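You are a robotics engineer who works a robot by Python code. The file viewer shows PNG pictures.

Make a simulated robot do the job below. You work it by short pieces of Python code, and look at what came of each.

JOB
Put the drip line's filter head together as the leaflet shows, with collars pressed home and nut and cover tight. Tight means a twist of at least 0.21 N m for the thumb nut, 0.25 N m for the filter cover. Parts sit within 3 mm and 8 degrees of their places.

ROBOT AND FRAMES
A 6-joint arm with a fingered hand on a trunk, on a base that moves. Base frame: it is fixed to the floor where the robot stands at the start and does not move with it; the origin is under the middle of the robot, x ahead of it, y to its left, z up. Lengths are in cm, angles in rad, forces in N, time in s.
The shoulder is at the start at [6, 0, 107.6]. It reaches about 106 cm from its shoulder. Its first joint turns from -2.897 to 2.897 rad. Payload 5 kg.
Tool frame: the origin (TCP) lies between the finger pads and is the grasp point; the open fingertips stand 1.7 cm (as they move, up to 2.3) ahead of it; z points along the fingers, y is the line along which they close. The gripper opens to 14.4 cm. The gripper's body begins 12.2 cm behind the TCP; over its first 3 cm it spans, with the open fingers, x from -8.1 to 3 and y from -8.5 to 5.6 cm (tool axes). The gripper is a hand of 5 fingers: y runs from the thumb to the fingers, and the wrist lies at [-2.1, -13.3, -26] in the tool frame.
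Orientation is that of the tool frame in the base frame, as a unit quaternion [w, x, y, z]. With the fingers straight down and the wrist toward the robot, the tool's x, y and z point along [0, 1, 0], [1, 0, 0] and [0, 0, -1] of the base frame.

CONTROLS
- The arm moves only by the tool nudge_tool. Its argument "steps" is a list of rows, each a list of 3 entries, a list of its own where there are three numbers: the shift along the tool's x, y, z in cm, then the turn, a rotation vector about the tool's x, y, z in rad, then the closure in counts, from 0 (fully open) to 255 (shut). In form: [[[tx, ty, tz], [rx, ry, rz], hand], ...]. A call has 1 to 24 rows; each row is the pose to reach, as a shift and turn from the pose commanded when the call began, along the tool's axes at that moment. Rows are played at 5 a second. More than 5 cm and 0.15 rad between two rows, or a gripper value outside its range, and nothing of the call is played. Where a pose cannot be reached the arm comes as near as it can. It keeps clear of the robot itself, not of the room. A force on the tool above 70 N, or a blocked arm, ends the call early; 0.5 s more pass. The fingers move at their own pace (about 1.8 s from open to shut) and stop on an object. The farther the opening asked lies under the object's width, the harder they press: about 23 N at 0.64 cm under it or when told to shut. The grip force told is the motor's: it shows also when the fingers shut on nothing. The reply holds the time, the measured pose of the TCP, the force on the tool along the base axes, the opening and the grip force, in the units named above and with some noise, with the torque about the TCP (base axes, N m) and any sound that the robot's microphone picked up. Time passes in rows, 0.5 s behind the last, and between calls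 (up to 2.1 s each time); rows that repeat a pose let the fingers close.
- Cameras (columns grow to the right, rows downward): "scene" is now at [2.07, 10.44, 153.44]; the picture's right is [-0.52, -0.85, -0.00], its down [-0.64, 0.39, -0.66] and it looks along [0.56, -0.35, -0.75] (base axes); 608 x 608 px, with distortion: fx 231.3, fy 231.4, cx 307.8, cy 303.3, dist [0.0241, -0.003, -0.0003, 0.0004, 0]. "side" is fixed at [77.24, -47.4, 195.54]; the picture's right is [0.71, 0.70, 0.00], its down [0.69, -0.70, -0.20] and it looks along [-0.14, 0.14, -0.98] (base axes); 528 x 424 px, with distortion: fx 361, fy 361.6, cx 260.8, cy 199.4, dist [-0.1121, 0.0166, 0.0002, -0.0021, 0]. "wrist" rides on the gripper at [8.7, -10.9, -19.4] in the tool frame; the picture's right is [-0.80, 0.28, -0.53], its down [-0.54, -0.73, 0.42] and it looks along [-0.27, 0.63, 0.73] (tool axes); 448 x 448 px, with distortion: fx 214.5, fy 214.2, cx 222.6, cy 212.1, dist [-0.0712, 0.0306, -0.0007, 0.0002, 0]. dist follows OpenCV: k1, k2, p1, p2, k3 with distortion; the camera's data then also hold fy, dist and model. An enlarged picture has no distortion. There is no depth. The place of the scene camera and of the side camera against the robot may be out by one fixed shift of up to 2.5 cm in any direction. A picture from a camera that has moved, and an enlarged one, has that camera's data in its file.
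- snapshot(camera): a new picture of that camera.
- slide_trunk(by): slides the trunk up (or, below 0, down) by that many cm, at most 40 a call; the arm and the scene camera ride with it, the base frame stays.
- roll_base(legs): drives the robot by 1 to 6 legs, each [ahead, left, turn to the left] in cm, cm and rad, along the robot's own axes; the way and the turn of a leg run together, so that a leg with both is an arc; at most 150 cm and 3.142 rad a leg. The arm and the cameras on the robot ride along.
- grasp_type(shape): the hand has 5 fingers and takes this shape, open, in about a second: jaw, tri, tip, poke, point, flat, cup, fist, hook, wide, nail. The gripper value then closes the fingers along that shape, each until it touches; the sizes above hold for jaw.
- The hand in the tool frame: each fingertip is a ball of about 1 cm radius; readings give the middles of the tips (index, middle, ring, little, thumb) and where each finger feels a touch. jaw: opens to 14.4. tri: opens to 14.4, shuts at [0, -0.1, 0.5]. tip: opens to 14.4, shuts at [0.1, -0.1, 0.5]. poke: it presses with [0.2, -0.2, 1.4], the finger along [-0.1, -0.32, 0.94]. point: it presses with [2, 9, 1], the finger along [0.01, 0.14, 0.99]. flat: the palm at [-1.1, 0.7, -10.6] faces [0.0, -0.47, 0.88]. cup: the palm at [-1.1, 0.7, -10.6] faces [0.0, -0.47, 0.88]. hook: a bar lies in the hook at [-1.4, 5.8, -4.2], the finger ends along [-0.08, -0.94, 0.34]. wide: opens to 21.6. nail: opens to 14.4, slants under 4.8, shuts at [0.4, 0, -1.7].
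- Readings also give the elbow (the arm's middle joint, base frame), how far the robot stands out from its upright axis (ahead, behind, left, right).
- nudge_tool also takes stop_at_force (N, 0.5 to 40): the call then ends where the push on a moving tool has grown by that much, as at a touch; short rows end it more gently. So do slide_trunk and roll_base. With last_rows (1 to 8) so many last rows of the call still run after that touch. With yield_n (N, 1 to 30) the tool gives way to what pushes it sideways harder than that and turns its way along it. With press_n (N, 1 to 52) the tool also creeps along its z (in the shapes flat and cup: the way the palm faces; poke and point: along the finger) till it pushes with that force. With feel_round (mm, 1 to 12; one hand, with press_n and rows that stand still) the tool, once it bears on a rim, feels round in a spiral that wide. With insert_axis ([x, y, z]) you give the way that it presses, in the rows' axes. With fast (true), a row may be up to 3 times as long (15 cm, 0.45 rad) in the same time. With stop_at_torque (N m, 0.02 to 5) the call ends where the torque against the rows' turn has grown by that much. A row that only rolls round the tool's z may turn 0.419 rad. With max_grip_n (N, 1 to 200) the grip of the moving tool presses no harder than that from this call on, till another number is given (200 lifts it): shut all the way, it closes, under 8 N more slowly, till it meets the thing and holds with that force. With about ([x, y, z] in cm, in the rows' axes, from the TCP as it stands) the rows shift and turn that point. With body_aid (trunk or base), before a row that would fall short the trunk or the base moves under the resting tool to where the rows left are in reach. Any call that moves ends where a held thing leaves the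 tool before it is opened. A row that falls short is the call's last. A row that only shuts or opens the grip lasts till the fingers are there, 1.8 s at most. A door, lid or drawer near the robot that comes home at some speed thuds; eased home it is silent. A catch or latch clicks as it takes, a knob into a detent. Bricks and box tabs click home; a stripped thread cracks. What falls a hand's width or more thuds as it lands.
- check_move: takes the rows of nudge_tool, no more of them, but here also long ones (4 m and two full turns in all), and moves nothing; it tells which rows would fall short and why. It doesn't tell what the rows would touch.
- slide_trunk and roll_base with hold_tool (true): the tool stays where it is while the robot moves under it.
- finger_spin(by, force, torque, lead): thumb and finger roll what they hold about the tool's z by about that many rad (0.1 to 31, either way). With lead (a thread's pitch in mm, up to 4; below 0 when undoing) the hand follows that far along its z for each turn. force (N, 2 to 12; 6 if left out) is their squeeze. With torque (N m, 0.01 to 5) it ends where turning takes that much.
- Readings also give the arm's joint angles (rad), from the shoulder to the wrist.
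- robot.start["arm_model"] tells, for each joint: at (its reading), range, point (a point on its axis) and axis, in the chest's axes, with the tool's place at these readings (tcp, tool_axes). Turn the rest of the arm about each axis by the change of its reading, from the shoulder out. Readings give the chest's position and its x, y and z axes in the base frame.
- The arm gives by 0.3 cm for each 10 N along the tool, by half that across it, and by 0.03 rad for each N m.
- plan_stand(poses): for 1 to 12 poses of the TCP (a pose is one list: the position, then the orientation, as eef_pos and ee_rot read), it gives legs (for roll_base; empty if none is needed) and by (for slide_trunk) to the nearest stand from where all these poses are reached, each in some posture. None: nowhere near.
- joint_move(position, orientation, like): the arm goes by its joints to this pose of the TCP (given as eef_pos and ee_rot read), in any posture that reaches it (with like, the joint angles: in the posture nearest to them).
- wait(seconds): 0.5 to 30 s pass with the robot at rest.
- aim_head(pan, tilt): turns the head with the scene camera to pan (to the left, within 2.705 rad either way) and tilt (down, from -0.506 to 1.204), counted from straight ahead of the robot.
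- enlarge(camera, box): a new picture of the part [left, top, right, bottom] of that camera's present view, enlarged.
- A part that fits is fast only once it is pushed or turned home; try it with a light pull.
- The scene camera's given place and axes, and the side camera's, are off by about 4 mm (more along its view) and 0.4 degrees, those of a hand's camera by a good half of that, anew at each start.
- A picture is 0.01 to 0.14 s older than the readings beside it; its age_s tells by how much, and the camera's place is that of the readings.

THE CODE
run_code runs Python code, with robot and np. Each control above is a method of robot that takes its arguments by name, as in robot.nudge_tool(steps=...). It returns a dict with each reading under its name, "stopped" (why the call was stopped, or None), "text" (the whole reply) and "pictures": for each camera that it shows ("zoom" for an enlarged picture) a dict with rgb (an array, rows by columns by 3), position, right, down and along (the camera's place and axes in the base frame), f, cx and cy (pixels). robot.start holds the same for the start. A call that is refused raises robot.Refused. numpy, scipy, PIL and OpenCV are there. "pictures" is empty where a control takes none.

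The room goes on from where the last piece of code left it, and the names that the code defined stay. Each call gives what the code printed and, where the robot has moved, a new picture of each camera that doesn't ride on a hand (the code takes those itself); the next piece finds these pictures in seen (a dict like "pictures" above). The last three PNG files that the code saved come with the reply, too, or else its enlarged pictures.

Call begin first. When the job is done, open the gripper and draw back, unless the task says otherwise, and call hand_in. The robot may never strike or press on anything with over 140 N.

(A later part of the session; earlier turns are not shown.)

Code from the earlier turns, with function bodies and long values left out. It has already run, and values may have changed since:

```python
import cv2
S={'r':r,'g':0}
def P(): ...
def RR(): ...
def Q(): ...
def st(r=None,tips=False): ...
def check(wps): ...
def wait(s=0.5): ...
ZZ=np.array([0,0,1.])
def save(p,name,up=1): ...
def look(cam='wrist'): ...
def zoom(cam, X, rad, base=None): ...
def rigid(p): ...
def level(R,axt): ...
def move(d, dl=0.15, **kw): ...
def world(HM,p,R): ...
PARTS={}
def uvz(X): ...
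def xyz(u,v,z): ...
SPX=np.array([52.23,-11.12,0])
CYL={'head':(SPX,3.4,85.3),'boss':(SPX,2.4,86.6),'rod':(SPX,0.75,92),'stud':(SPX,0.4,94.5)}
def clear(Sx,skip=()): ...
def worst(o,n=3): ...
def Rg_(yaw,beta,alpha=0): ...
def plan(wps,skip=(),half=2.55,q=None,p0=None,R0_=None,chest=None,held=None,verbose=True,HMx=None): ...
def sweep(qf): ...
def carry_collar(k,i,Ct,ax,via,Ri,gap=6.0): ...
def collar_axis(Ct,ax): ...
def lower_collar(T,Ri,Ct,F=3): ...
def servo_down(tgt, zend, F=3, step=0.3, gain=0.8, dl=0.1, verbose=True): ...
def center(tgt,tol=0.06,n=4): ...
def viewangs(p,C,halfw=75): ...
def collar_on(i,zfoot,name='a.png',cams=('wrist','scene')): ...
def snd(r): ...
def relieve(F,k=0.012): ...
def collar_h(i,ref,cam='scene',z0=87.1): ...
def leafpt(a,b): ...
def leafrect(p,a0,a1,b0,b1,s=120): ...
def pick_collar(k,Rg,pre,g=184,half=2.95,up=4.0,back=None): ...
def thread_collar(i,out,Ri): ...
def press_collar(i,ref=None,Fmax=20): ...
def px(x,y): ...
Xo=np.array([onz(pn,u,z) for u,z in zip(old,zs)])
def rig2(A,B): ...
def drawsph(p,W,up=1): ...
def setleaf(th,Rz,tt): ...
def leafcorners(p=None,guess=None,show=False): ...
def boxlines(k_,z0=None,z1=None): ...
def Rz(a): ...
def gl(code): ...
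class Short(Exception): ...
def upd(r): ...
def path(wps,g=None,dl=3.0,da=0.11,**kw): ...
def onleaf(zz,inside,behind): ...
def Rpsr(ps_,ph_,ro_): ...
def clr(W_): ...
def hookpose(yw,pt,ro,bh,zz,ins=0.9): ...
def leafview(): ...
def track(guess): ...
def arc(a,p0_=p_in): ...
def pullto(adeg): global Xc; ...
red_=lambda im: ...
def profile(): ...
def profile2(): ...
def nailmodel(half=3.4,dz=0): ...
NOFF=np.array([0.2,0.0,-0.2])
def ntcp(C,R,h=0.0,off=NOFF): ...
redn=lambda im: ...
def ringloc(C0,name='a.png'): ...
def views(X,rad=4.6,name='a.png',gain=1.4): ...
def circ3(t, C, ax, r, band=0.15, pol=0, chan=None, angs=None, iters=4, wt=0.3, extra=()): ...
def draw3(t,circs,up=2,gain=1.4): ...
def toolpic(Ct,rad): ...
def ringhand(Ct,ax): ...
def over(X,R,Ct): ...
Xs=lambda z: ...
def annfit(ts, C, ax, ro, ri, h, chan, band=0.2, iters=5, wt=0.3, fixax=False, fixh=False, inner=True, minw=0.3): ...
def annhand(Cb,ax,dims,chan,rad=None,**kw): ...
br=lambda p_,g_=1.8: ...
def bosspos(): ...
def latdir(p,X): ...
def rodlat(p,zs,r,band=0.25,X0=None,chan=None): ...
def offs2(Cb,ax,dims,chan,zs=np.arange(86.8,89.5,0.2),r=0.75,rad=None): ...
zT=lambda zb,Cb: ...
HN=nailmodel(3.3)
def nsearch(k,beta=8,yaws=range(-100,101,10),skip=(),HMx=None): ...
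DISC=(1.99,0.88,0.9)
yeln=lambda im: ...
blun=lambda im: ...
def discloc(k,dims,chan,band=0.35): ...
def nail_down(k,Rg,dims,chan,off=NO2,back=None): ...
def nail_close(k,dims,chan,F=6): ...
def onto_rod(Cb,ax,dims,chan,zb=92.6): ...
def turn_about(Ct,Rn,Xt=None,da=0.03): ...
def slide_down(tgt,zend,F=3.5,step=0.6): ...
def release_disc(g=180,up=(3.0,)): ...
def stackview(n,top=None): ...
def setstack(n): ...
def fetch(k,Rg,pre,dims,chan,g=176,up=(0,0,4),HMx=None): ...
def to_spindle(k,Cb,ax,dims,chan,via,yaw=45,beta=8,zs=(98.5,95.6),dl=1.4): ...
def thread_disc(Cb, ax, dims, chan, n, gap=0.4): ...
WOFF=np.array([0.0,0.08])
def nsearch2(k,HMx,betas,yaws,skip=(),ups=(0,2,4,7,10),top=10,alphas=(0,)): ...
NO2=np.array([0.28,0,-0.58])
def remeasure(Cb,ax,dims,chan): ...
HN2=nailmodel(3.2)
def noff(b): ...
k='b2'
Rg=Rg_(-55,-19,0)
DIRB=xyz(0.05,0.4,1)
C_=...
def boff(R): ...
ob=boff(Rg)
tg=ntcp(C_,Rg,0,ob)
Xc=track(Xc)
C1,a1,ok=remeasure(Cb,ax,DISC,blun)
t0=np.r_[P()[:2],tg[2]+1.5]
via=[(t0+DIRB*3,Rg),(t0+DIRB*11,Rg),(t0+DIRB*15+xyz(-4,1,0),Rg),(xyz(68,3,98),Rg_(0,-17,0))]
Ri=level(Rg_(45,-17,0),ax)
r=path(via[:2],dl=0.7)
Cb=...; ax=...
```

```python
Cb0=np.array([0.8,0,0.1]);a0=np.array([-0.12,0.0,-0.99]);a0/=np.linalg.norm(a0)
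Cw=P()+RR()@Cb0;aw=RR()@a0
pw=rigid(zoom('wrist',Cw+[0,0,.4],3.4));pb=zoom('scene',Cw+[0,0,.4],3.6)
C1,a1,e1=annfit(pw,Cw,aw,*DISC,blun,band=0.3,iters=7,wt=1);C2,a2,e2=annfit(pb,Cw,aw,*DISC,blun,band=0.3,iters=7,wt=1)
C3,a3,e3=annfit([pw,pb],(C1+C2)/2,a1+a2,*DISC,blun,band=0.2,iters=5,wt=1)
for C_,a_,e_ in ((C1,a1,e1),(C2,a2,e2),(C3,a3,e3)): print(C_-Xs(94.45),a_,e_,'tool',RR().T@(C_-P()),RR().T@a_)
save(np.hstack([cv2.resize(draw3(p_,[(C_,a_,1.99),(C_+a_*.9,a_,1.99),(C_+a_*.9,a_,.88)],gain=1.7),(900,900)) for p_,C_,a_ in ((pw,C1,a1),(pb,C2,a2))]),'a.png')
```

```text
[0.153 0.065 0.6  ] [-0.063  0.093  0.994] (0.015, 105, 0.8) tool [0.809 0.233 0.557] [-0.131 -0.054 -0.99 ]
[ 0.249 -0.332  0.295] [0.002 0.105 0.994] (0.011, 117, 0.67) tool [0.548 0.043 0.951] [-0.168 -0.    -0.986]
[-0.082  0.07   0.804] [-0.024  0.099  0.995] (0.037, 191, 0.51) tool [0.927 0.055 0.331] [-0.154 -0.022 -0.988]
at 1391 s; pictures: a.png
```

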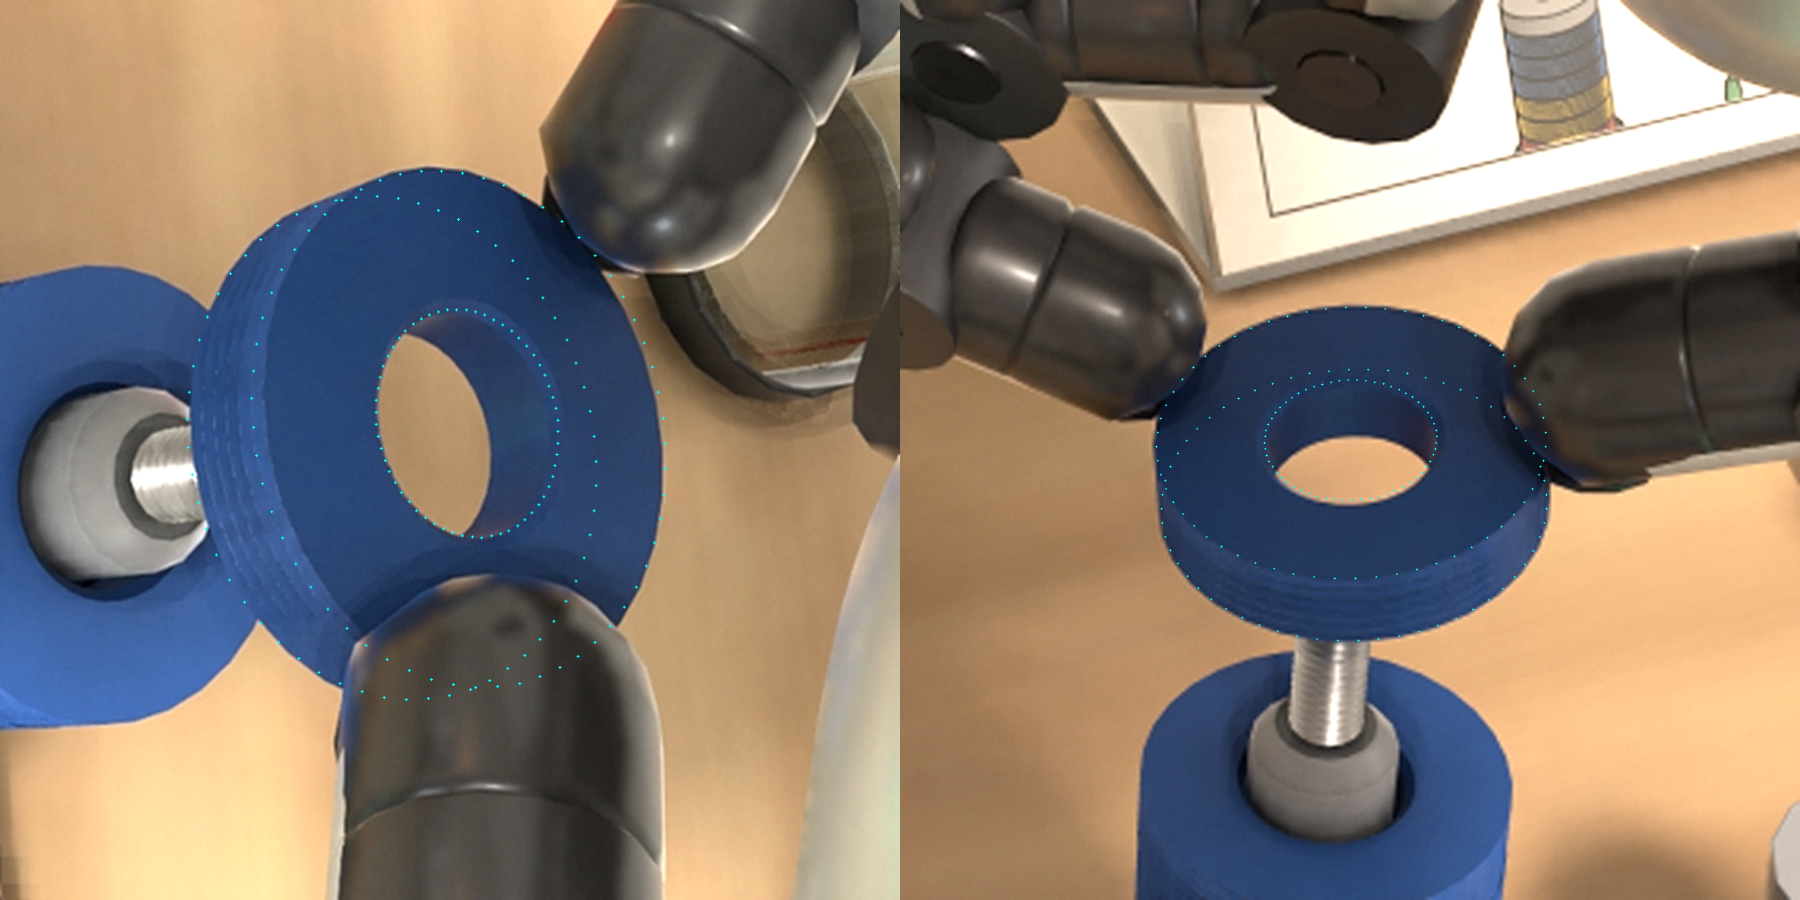

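```python
Cb=RR().T@(C3-P());ax=RR().T@a3
r=move([0.05,-0.05,-2.3],dl=0.25,stop_at_force=2.5);wait(.5);st()
Cw=P()+RR()@Cb;pb=zoom('scene',Cw+[0,0,.4],3.6);pw=rigid(zoom('wrist',Cw+[0,0,.4],3.4))
save(np.hstack([cv2.resize(draw3(p_,[(Cw,a3,1.99),(Cw+a3*.9,a3,1.99),(Cw+a3*.9,a3,.88)],gain=1.7),(900,900)) for p_ in (pw,pb)]),'a.png')
```

```text
t 1393.7 p [52.7, -11.65, 93.51] q [0.096, 0.375, 0.918, -0.08] F [-0.34, 0.08, -0.04] T [0.02, -0.02, 0.02] w 2.95 gf 2.9 stop None
    {'touch': [[0.52, 1.93, -0.6], None, None, None, [0.7, -2.03, -0.75]]}
at 1394 s; pictures: scene, side, a.png
```

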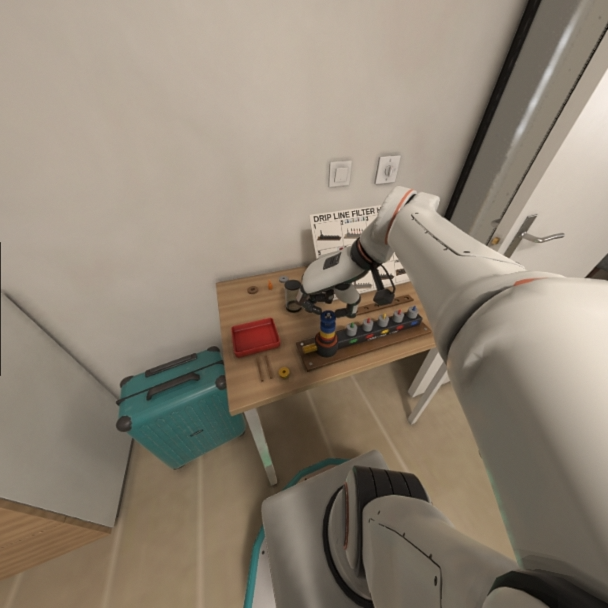

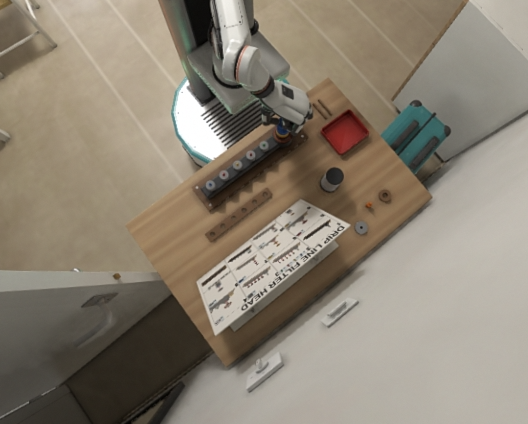

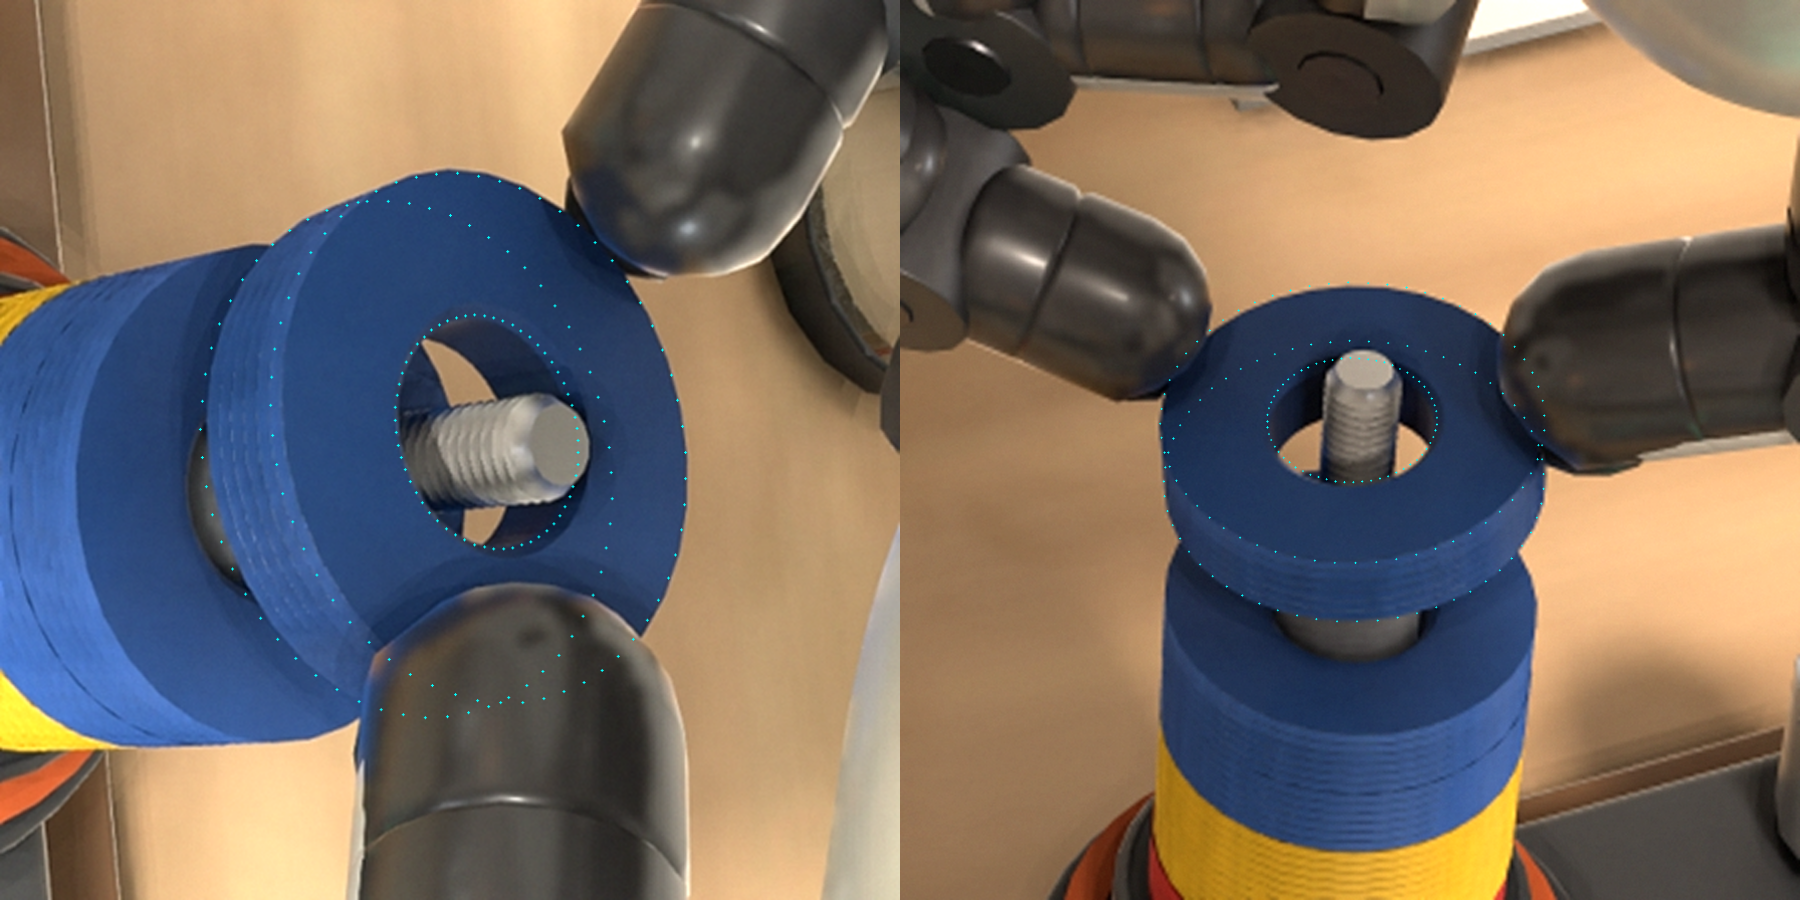

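```python
import inspect
print(P(), Q(), Cb, ax)
```

```text
[ 52.7  -11.65  93.51] [ 0.471 -0.426  0.     2.121  0.175  1.389 -2.023] [0.927 0.055 0.331] [-0.154 -0.022 -0.988]
at 1394 s; pictures: none, as the robot has not moved
```

```python
turn_about(Cb,level(RR(),ax),Xs(92.7)); wait(.5); st()
print('bottom',P()+RR()@Cb, RR()@ax)
views(P()+RR()@Cb,4.5)
```

```text
t 1395.3 p [52.74, -11.76, 93.2] q [0.07, 0.376, 0.923, -0.043] F [-0.01, -0.02, 0.21] T [0.01, 0.03, -0.01] w 2.94 gf 3.0 stop None
    {'touch': [[0.5, 1.93, -0.66], None, None, None, [0.95, -2.01, -0.64]]}
bottom [ 52.154 -11.127  92.723] [-0.002  0.008  1.   ]
at 1395 s; pictures: scene, side, a.png
```

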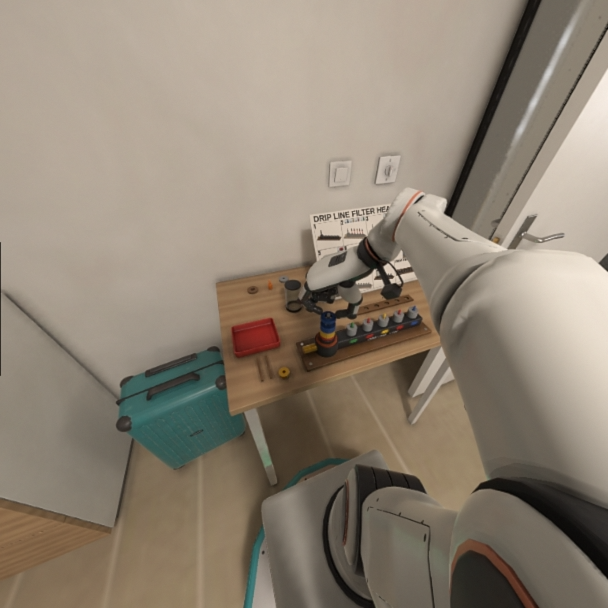

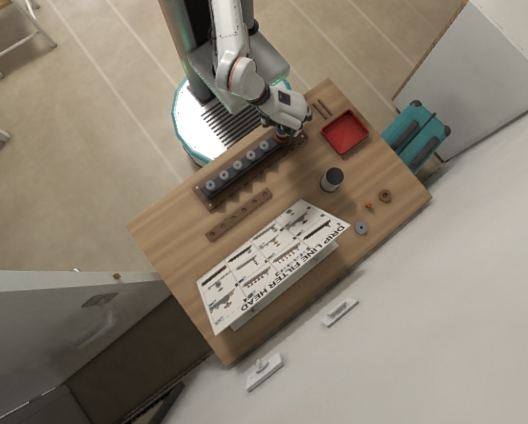

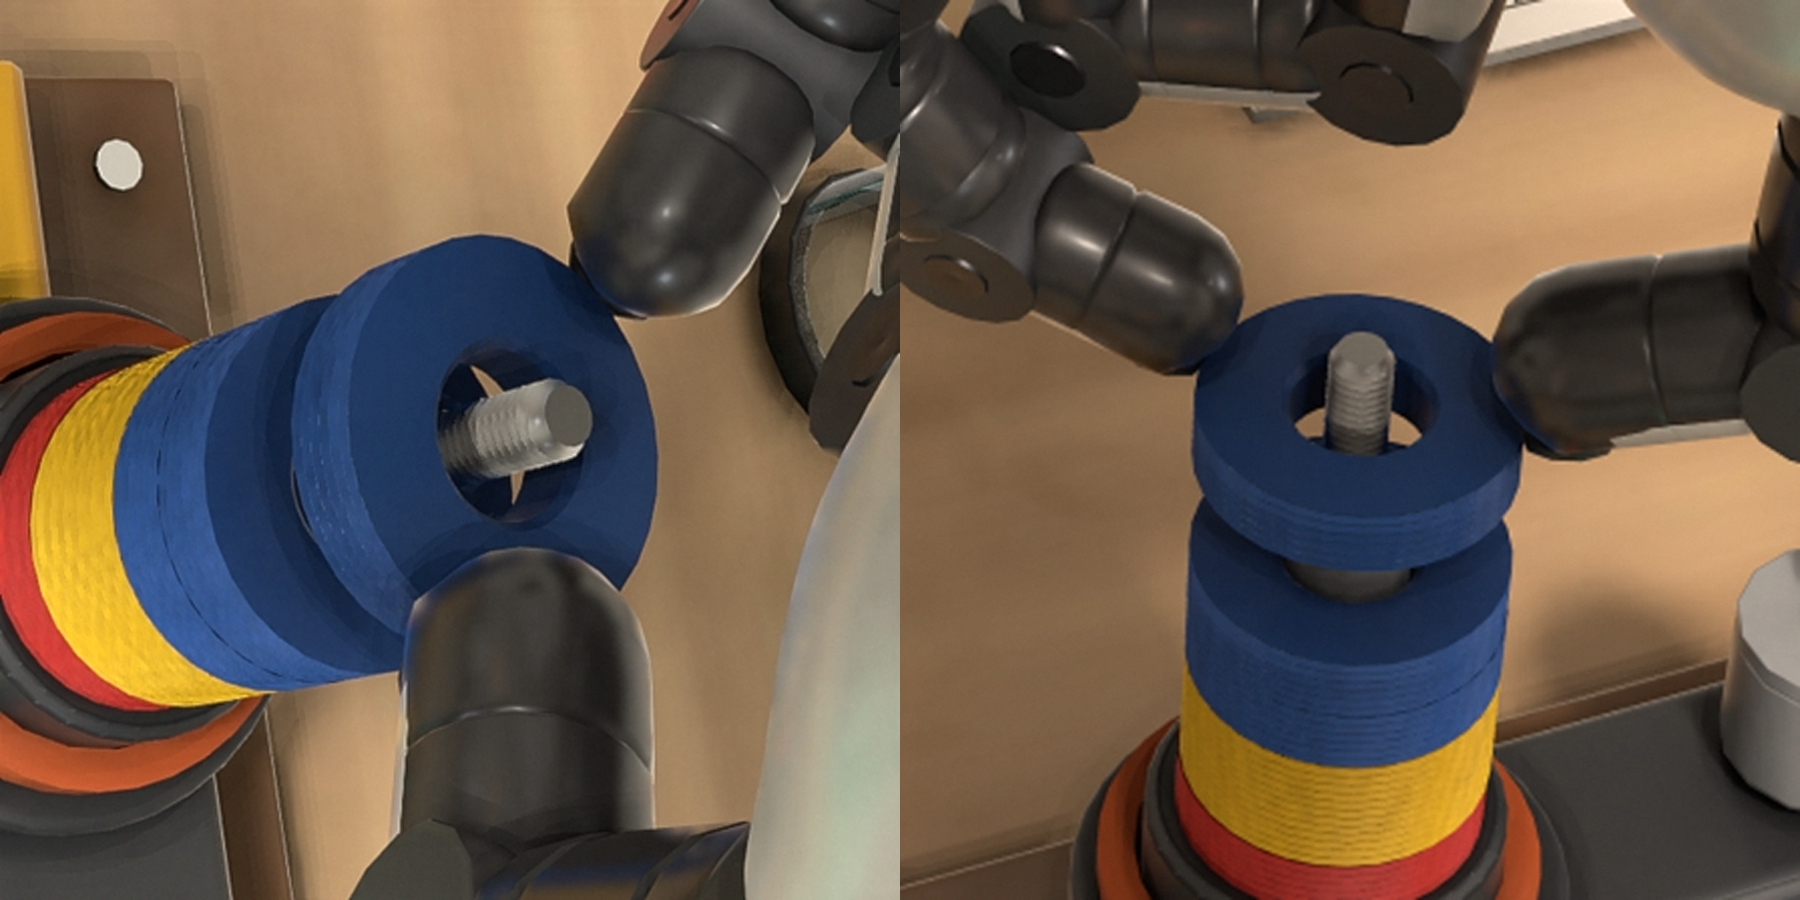

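```python
d=(P()+RR()@Cb-SPX)[:2]-WOFF*0.5;print(d)
tgt=np.r_[P()[:2]-d,0];center(tgt,tol=0.06)
r=slide_down(tgt,zT(91.25,Cb),step=0.3);print(r,'bottom',P()+RR()@Cb);st()
views(P()+RR()@Cb,4.5)
```

```text
[-0.076 -0.047]
   stop at z 91.52 [1.92 2.03 1.07]
None bottom [ 52.397 -10.753  91.053]
t 1405.8 p [52.98, -11.39, 91.53] q [0.07, 0.378, 0.922, -0.042] F [2.72, 2.95, 1.18] T [-0.01, -0.01, -0.07] w 2.25 gf 5.1 stop None
    {'touch': [[0.76, 1.63, -0.59], None, None, None, None]}
at 1406 s; pictures: scene, side, a.png
```

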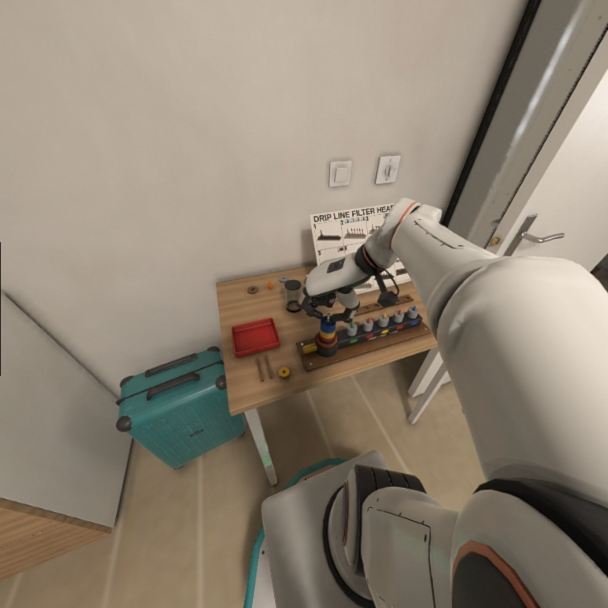

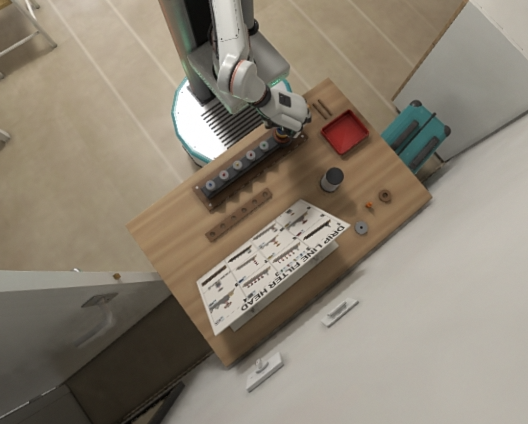

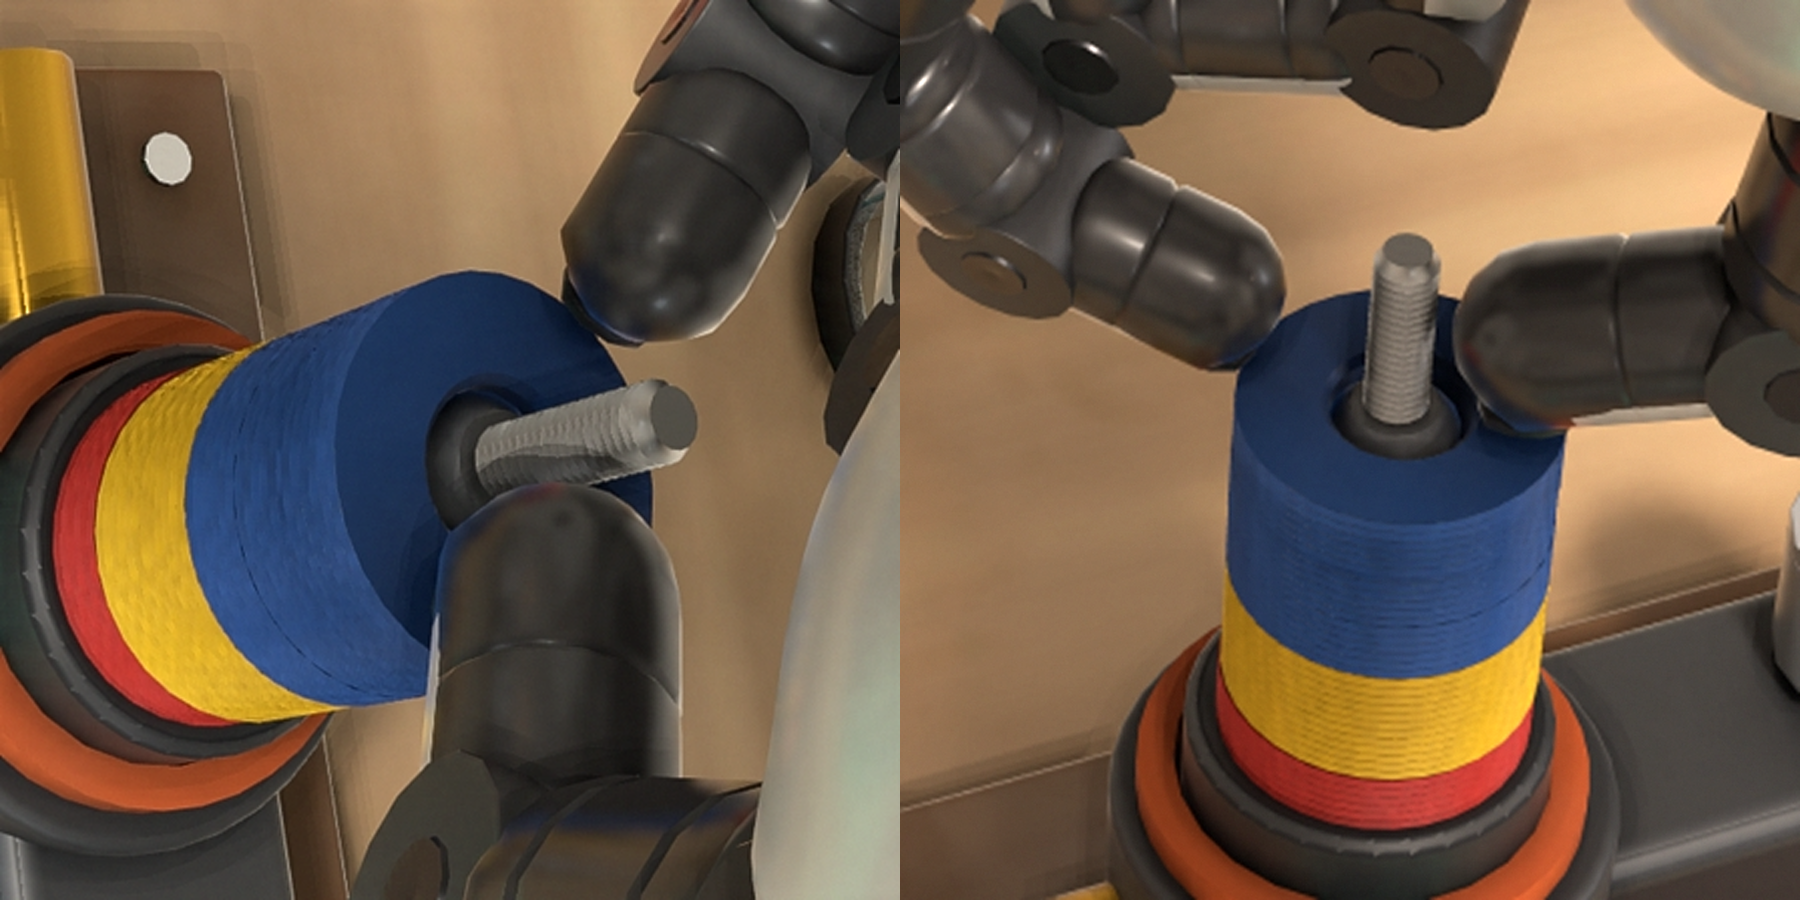

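```python
print(release_disc()); st()
stackview(6); setstack(6)
```

```text
t 1410.0 p [52.9, -11.49, 91.47] q [0.07, 0.378, 0.922, -0.043] F [-0.27, 0.03, -0.16] T [-0.01, 0.0, 0.02] w 4.3 gf 0.1 stop None
True
t 1413.6 p [52.74, -11.63, 97.07] q [0.07, 0.378, 0.922, -0.043] F [-0.04, -0.09, 0.05] T [0.0, 0.01, -0.02] w 4.3 gf 0.1 stop None
at 1414 s; pictures: scene, side, a.png
```

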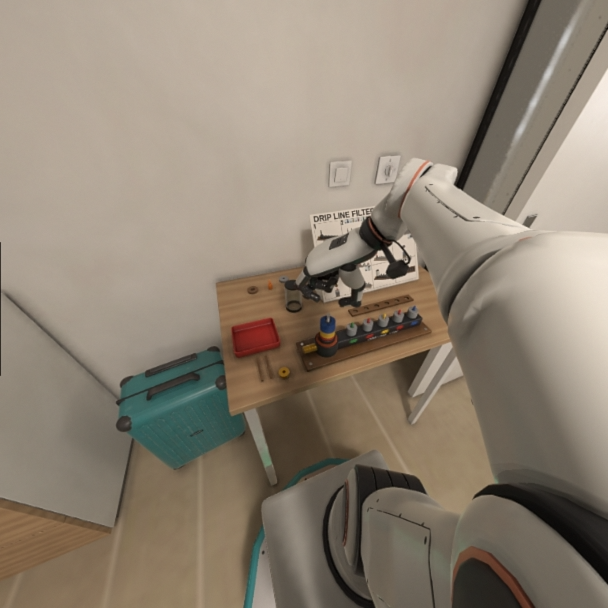

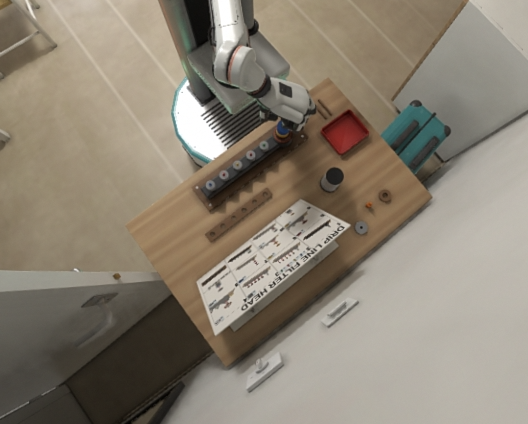

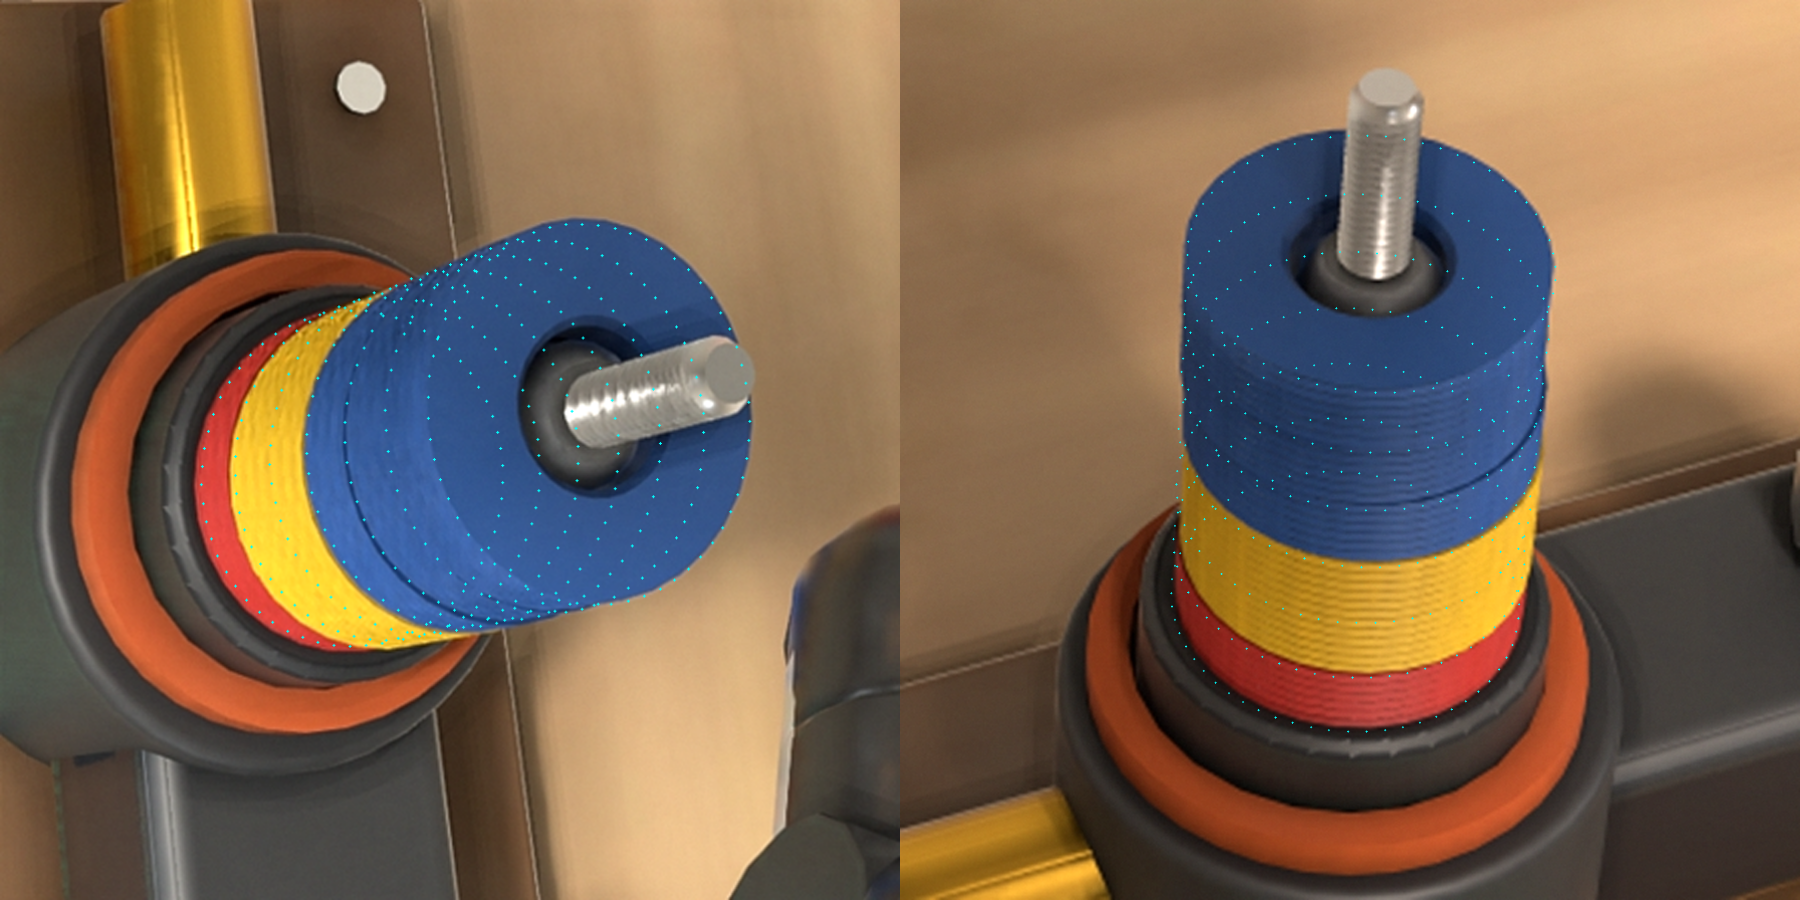

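```python
print(HN.shape,HN2.shape,NO2,NOFF)
for HMx,nm in ((HN2,'HN2'),):
    for b in (-8,-4,0,4,8,12):
        res=nsearch2('plate',HMx,[b],range(-180,180,2))
        print(nm,b,[(r[0],r[1],r[4][:2]) for r in res[:4]])
print(HN2.round(1)[:20])
pb=zoom('side',PARTS['plate'],14);save(np.clip(pb['rgb']*1.2,0,255).astype(np.uint8),'a.png')
```

```text
(126, 4) (126, 4) [ 0.28  0.   -0.58] [ 0.2  0.  -0.2]
HN2 -8 [(np.float64(1.2), 16, [('wall', 1.2), ('leaflet', 1.6)]), (np.float64(1.2), 18, [('leaflet', 1.2), ('wall', 1.4)]), (np.float64(1.1), 14, [('wall', 1.1), ('leaflet', 2.0)]), (np.float64(1.0), 12, [('wall', 1.0), ('leaflet', 2.3)])]
HN2 -4 [(np.float64(0.9), -38, [('wall', 0.9), ('orange', 0.9)]), (np.float64(0.9), 12, [('wall', 0.9), ('leaflet', 0.9)]), (np.float64(0.8), -36, [('wall', 0.8), ('orange', 1.1)]), (np.float64(0.8), 10, [('wall', 0.8), ('leaflet', 1.3)])]
HN2 0 [(np.float64(1.1), -38, [('wall', 1.1), ('orange', 1.2)]), (np.float64(1.0), -40, [('orange', 1.0), ('wall', 1.2)]), (np.float64(1.0), -36, [('wall', 1.0), ('orange', 1.4)]), (np.float64(0.9), -34, [('wall', 0.9), ('orange', 1.6)])]
HN2 4 [(np.float64(1.3), -40, [('orange', 1.3), ('wall', 1.3)]), (np.float64(1.2), -38, [('wall', 1.2), ('orange', 1.5)]), (np.float64(1.1), -42, [('orange', 1.1), ('wall', 1.5)]), (np.float64(1.1), -36, [('wall', 1.1), ('orange', 1.7)])]
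HN2 8 [(np.float64(1.5), -40, [('wall', 1.5), ('orange', 1.6)]), (np.float64(1.4), -42, [('orange', 1.4), ('wall', 1.7)]), (np.float64(1.4), -38, [('wall', 1.4), ('orange', 1.8)]), (np.float64(1.3), -36, [('wall', 1.3), ('orange', 2.0)])]
HN2 12 [(np.float64(1.7), -40, [('wall', 1.7), ('foot', 1.7)]), (np.float64(1.6), -42, [('orange', 1.6), ('foot', 1.7)]), (np.float64(1.5), -38, [('wall', 1.5), ('foot', 1.7)]), (np.float64(1.4), -36, [('wall', 1.4), ('foot', 1.7)])]
[[ 0.2  3.2 -1.6  1. ]
 [ 0.3  4.3 -1.9  1. ]
 [ 0.3  5.4 -2.2  1.1]
 [ 0.3  5.4 -2.2  1.1]
 [ 0.4  5.9 -3.2  1.2]
 [ 0.5  6.3 -4.1  1.2]
 [ 0.6  6.7 -5.   1.3]
 [ 0.6  6.7 -5.   1.3]
 [ 0.7  6.1 -6.1  1.4]
 [ 0.8  5.4 -7.2  1.4]
 [ 0.8  4.8 -8.2  1.4]
 [ 0.9  4.2 -9.3  1.5]
 [ 0.2 -3.2 -1.8  1.2]
 [ 0.2 -4.3 -2.   1.2]
 [ 0.2 -5.4 -2.3  1.2]
 [ 0.2 -6.5 -2.6  1.2]
 [ 0.2 -6.5 -2.6  1.2]
 [ 0.3 -6.3 -3.7  1.3]
 [ 0.4 -6.  -4.9  1.5]
 [ 0.5 -5.8 -6.   1.6]]
at 1414 s; pictures: a.png
```

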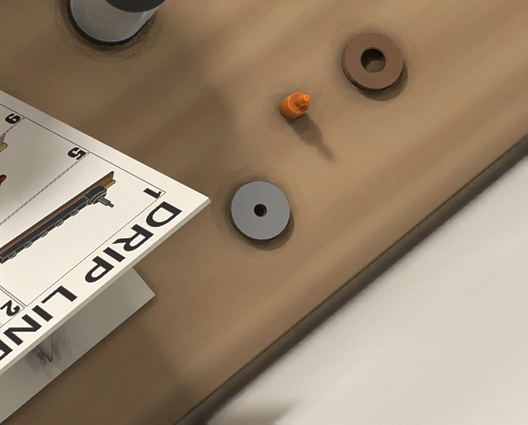

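```python
PL=(1.99,0.43,0.8)
Rg=Rg_(-40,4,0);tg=ntcp(PARTS['plate'],Rg,0,boff(Rg))
pre=[(P()+[0,0,4],RR()),(xyz(66,0,101),Rg_(0,4,0)),(xyz(80,1,99),Rg),(xyz(90,-1,91),Rg),(tg+[0,0,5],Rg)]
print(plan(pre+[(tg+[0,0,0.3],Rg)],HMx=HN2,skip=('plate',)))
print(check(pre+[(tg,Rg)]))
print(S['r']['chest position'],S['r']['robot x, y, heading'])
```

```text
0 ok  err 0.0 step 0.05 J6 1.62 marg 0.61 hand [('stud', 5.7), ('stack', 7.8), ('rod', 7.9)] arm [('table', 19.9), ('plateB', 23.2)] [ 0.53 -0.36  1.9   0.1   1.68 -2.06]
1 ok  err 0.0 step 0.12 J6 1.16 marg 0.67 hand [('stud', 7.2), ('rod', 9.6), ('stack', 9.8)] arm [('table', 19.9), ('plateB', 23.2)] [ 0.23 -0.21  1.79  0.    1.16 -0.74]
2 ok  err 0.0 step 0.15 J6 1.04 marg 0.80 hand [('leaflet', 7.0), ('cover', 10.0), ('stud', 11.0)] arm [('table', 19.9), ('plateB', 23.2)] [-0.04  0.14  1.46 -0.68  1.16  0.43]
3 ok  err 0.0 step 0.05 J6 1.04 marg 1.12 hand [('leaflet', 1.9), ('wall', 3.2), ('cover', 7.0)] arm [('leaflet', 14.0), ('wall', 16.9)] [-0.    0.44  1.25 -0.64  1.04  0.47]
4 ok  err 0.0 step 0.04 J6 0.90 marg 1.23 hand [('wall', 1.3), ('leaflet', 2.4), ('orange', 2.7)] arm [('leaflet', 9.4), ('cover', 13.7)] [ 0.02  0.52  1.29 -0.63  0.9   0.54]
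5 BAD err 0.0 step 0.04 J6 0.79 marg 1.20 hand [('table', 0.4), ('orange', 1.3), ('wall', 1.3)] arm [('leaflet', 8.2), ('cover', 9.1)] [ 0.02  0.55  1.37 -0.64  0.79  0.63]
False
every row is in reach
fingertips at the last pose, as now bent (base frame): [[93.5, -16.2, 81.1], [89.5, -15.3, 86.1], [87.6, -16.8, 87.1], [86.3, -18.0, 87.9], [88.4, -12.2, 81.2]]
[10.99, 1.07, 87.62] [10.93, 0.97, -0.127]
at 1414 s; pictures: scene, side
```

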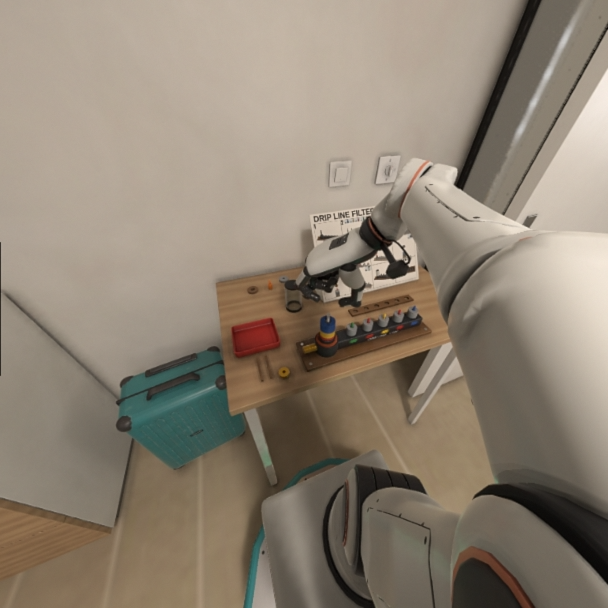

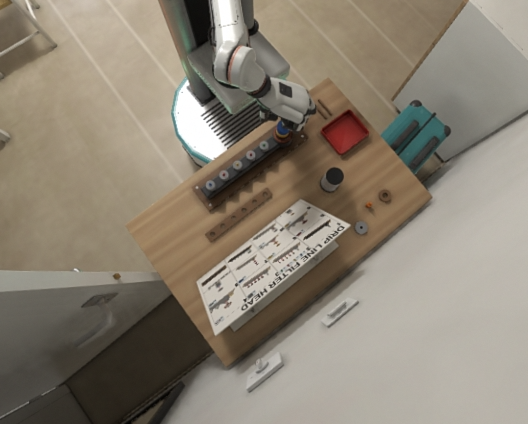

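```python
pre=[(P()+[0,0,4],RR()),(xyz(66,2,101),Rg_(0,4,0)),(xyz(80,4,99),Rg),(xyz(89,2,93),Rg),(xyz(90.5,-1,89),Rg)]
if plan(pre,HMx=HN2,skip=('plate',)):
    path(pre[:3],g=180,dl=2.2); r=path(pre[3:],dl=1.0,stop_at_force=4); wait(.5); st()
    print(discloc('plate',PL,blun)); im0=S['im']
    pw=look('wrist');pb=zoom('side',PARTS['plate'],14)
    save(np.hstack([cv2.resize(i_,(660,660)) for i_ in (im0,pw['rgb'],pb['rgb'])]),'a.png')
```

```text
0 ok  err 0.0 step 0.05 J6 1.62 marg 0.61 hand [('stud', 5.7), ('stack', 7.8), ('rod', 7.9)] arm [('table', 19.9), ('plateB', 23.2)] [ 0.53 -0.36  1.9   0.1   1.68 -2.06]
1 ok  err 0.0 step 0.13 J6 1.14 marg 0.67 hand [('stud', 7.2), ('rod', 9.6), ('stack', 9.8)] arm [('table', 19.9), ('plateB', 23.2)] [ 0.17 -0.22  1.8  -0.03  1.14 -0.68]
2 ok  err 0.0 step 0.15 J6 1.04 marg 0.79 hand [('leaflet', 9.2), ('cover', 10.7), ('stud', 11.8)] arm [('table', 19.9), ('plateB', 23.2)] [-0.1   0.14  1.46 -0.73  1.19  0.49]
3 ok  err 0.0 step 0.05 J6 1.10 marg 1.14 hand [('wall', 4.2), ('leaflet', 4.5), ('cover', 8.9)] arm [('leaflet', 17.6), ('wall', 17.9)] [-0.05  0.41  1.25 -0.68  1.1   0.49]
4 ok  err 0.0 step 0.04 J6 0.99 marg 1.22 hand [('wall', 2.7), ('leaflet', 2.8), ('orange', 5.9)] arm [('leaflet', 12.9), ('wall', 16.4)] [-0.    0.46  1.27 -0.64  0.99  0.5 ]
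t 1424.9 p [89.38, -12.85, 88.99] q [-0.016, 0.906, 0.421, 0.031] F [-0.12, -0.28, -0.5] T [0.0, -0.02, 0.0] w 4.3 gf 0.0 stop None
loc [ 90.853 -14.457  80.02 ] (0.005, 86, 0.98)
[ 90.853 -14.457  80.02 ]
at 1425 s; pictures: scene, side, a.png
```

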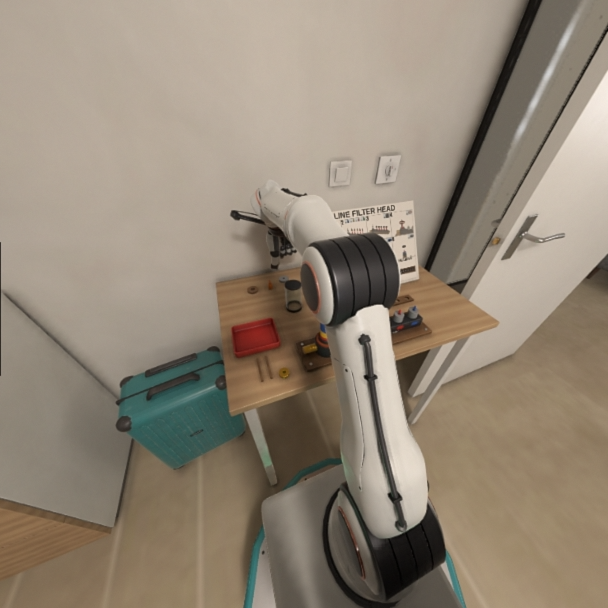

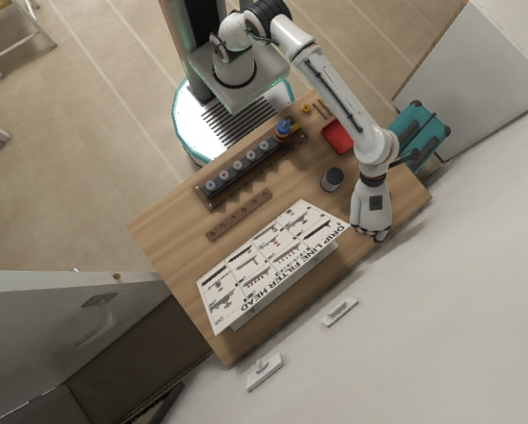

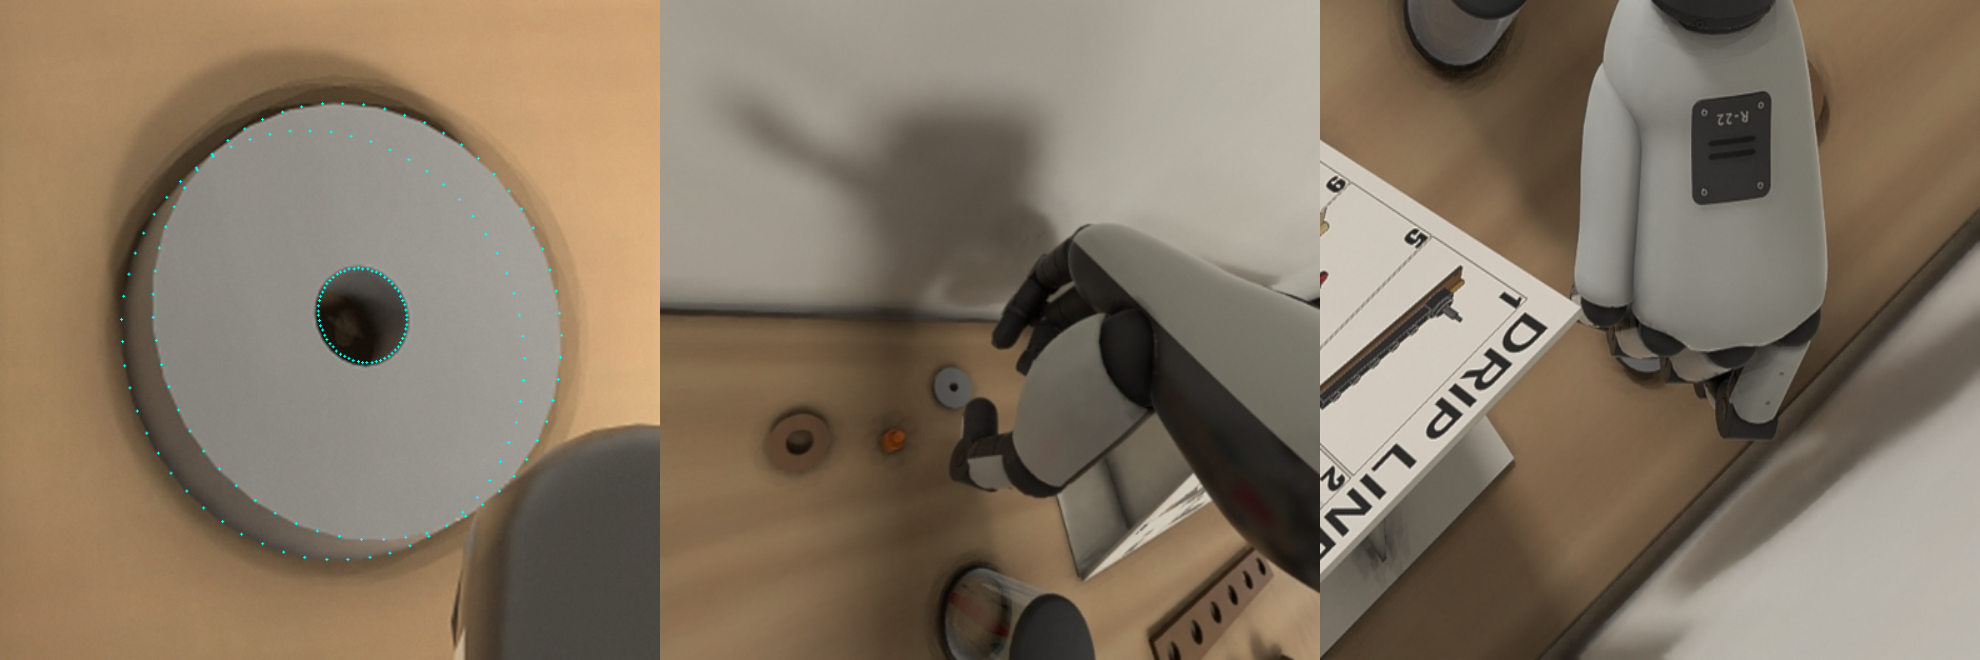

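```python
PARTS['plate']=np.array([90.853,-14.457,80.02]);PL=(1.99,0.45,0.8)
tg=ntcp(PARTS['plate'],Rg,0,boff(Rg))
r=path([(tg+[0,0,5.5],Rg)],dl=0.6,stop_at_force=3);wait(.5);st()
if not r['stopped']:
    r=path([(tg+[0,0,2.2],Rg)],dl=0.4,stop_at_force=3);wait(.5);st()
pw=zoom('wrist',xyz(89,1,82),9);pb=zoom('scene',xyz(89,1,82),9)
save(np.hstack([cv2.resize(np.clip(i_*1.3,0,255).astype(np.uint8),(900,900)) for i_ in (pw['rgb'],pb['rgb'])]),'a.png')
```

```text
t 1427.8 p [90.92, -14.48, 84.89] q [-0.016, 0.906, 0.421, 0.031] F [0.01, -0.01, -0.38] T [0.02, 0.0, 0.01] w 4.3 gf 0.1 stop None
t 1430.6 p [90.59, -14.63, 81.81] q [-0.013, 0.905, 0.423, 0.031] F [0.31, -0.16, -0.48] T [-0.01, -0.03, 0.01] w 4.3 gf 0.1 stop None
at 1431 s; pictures: scene, side, a.png
```

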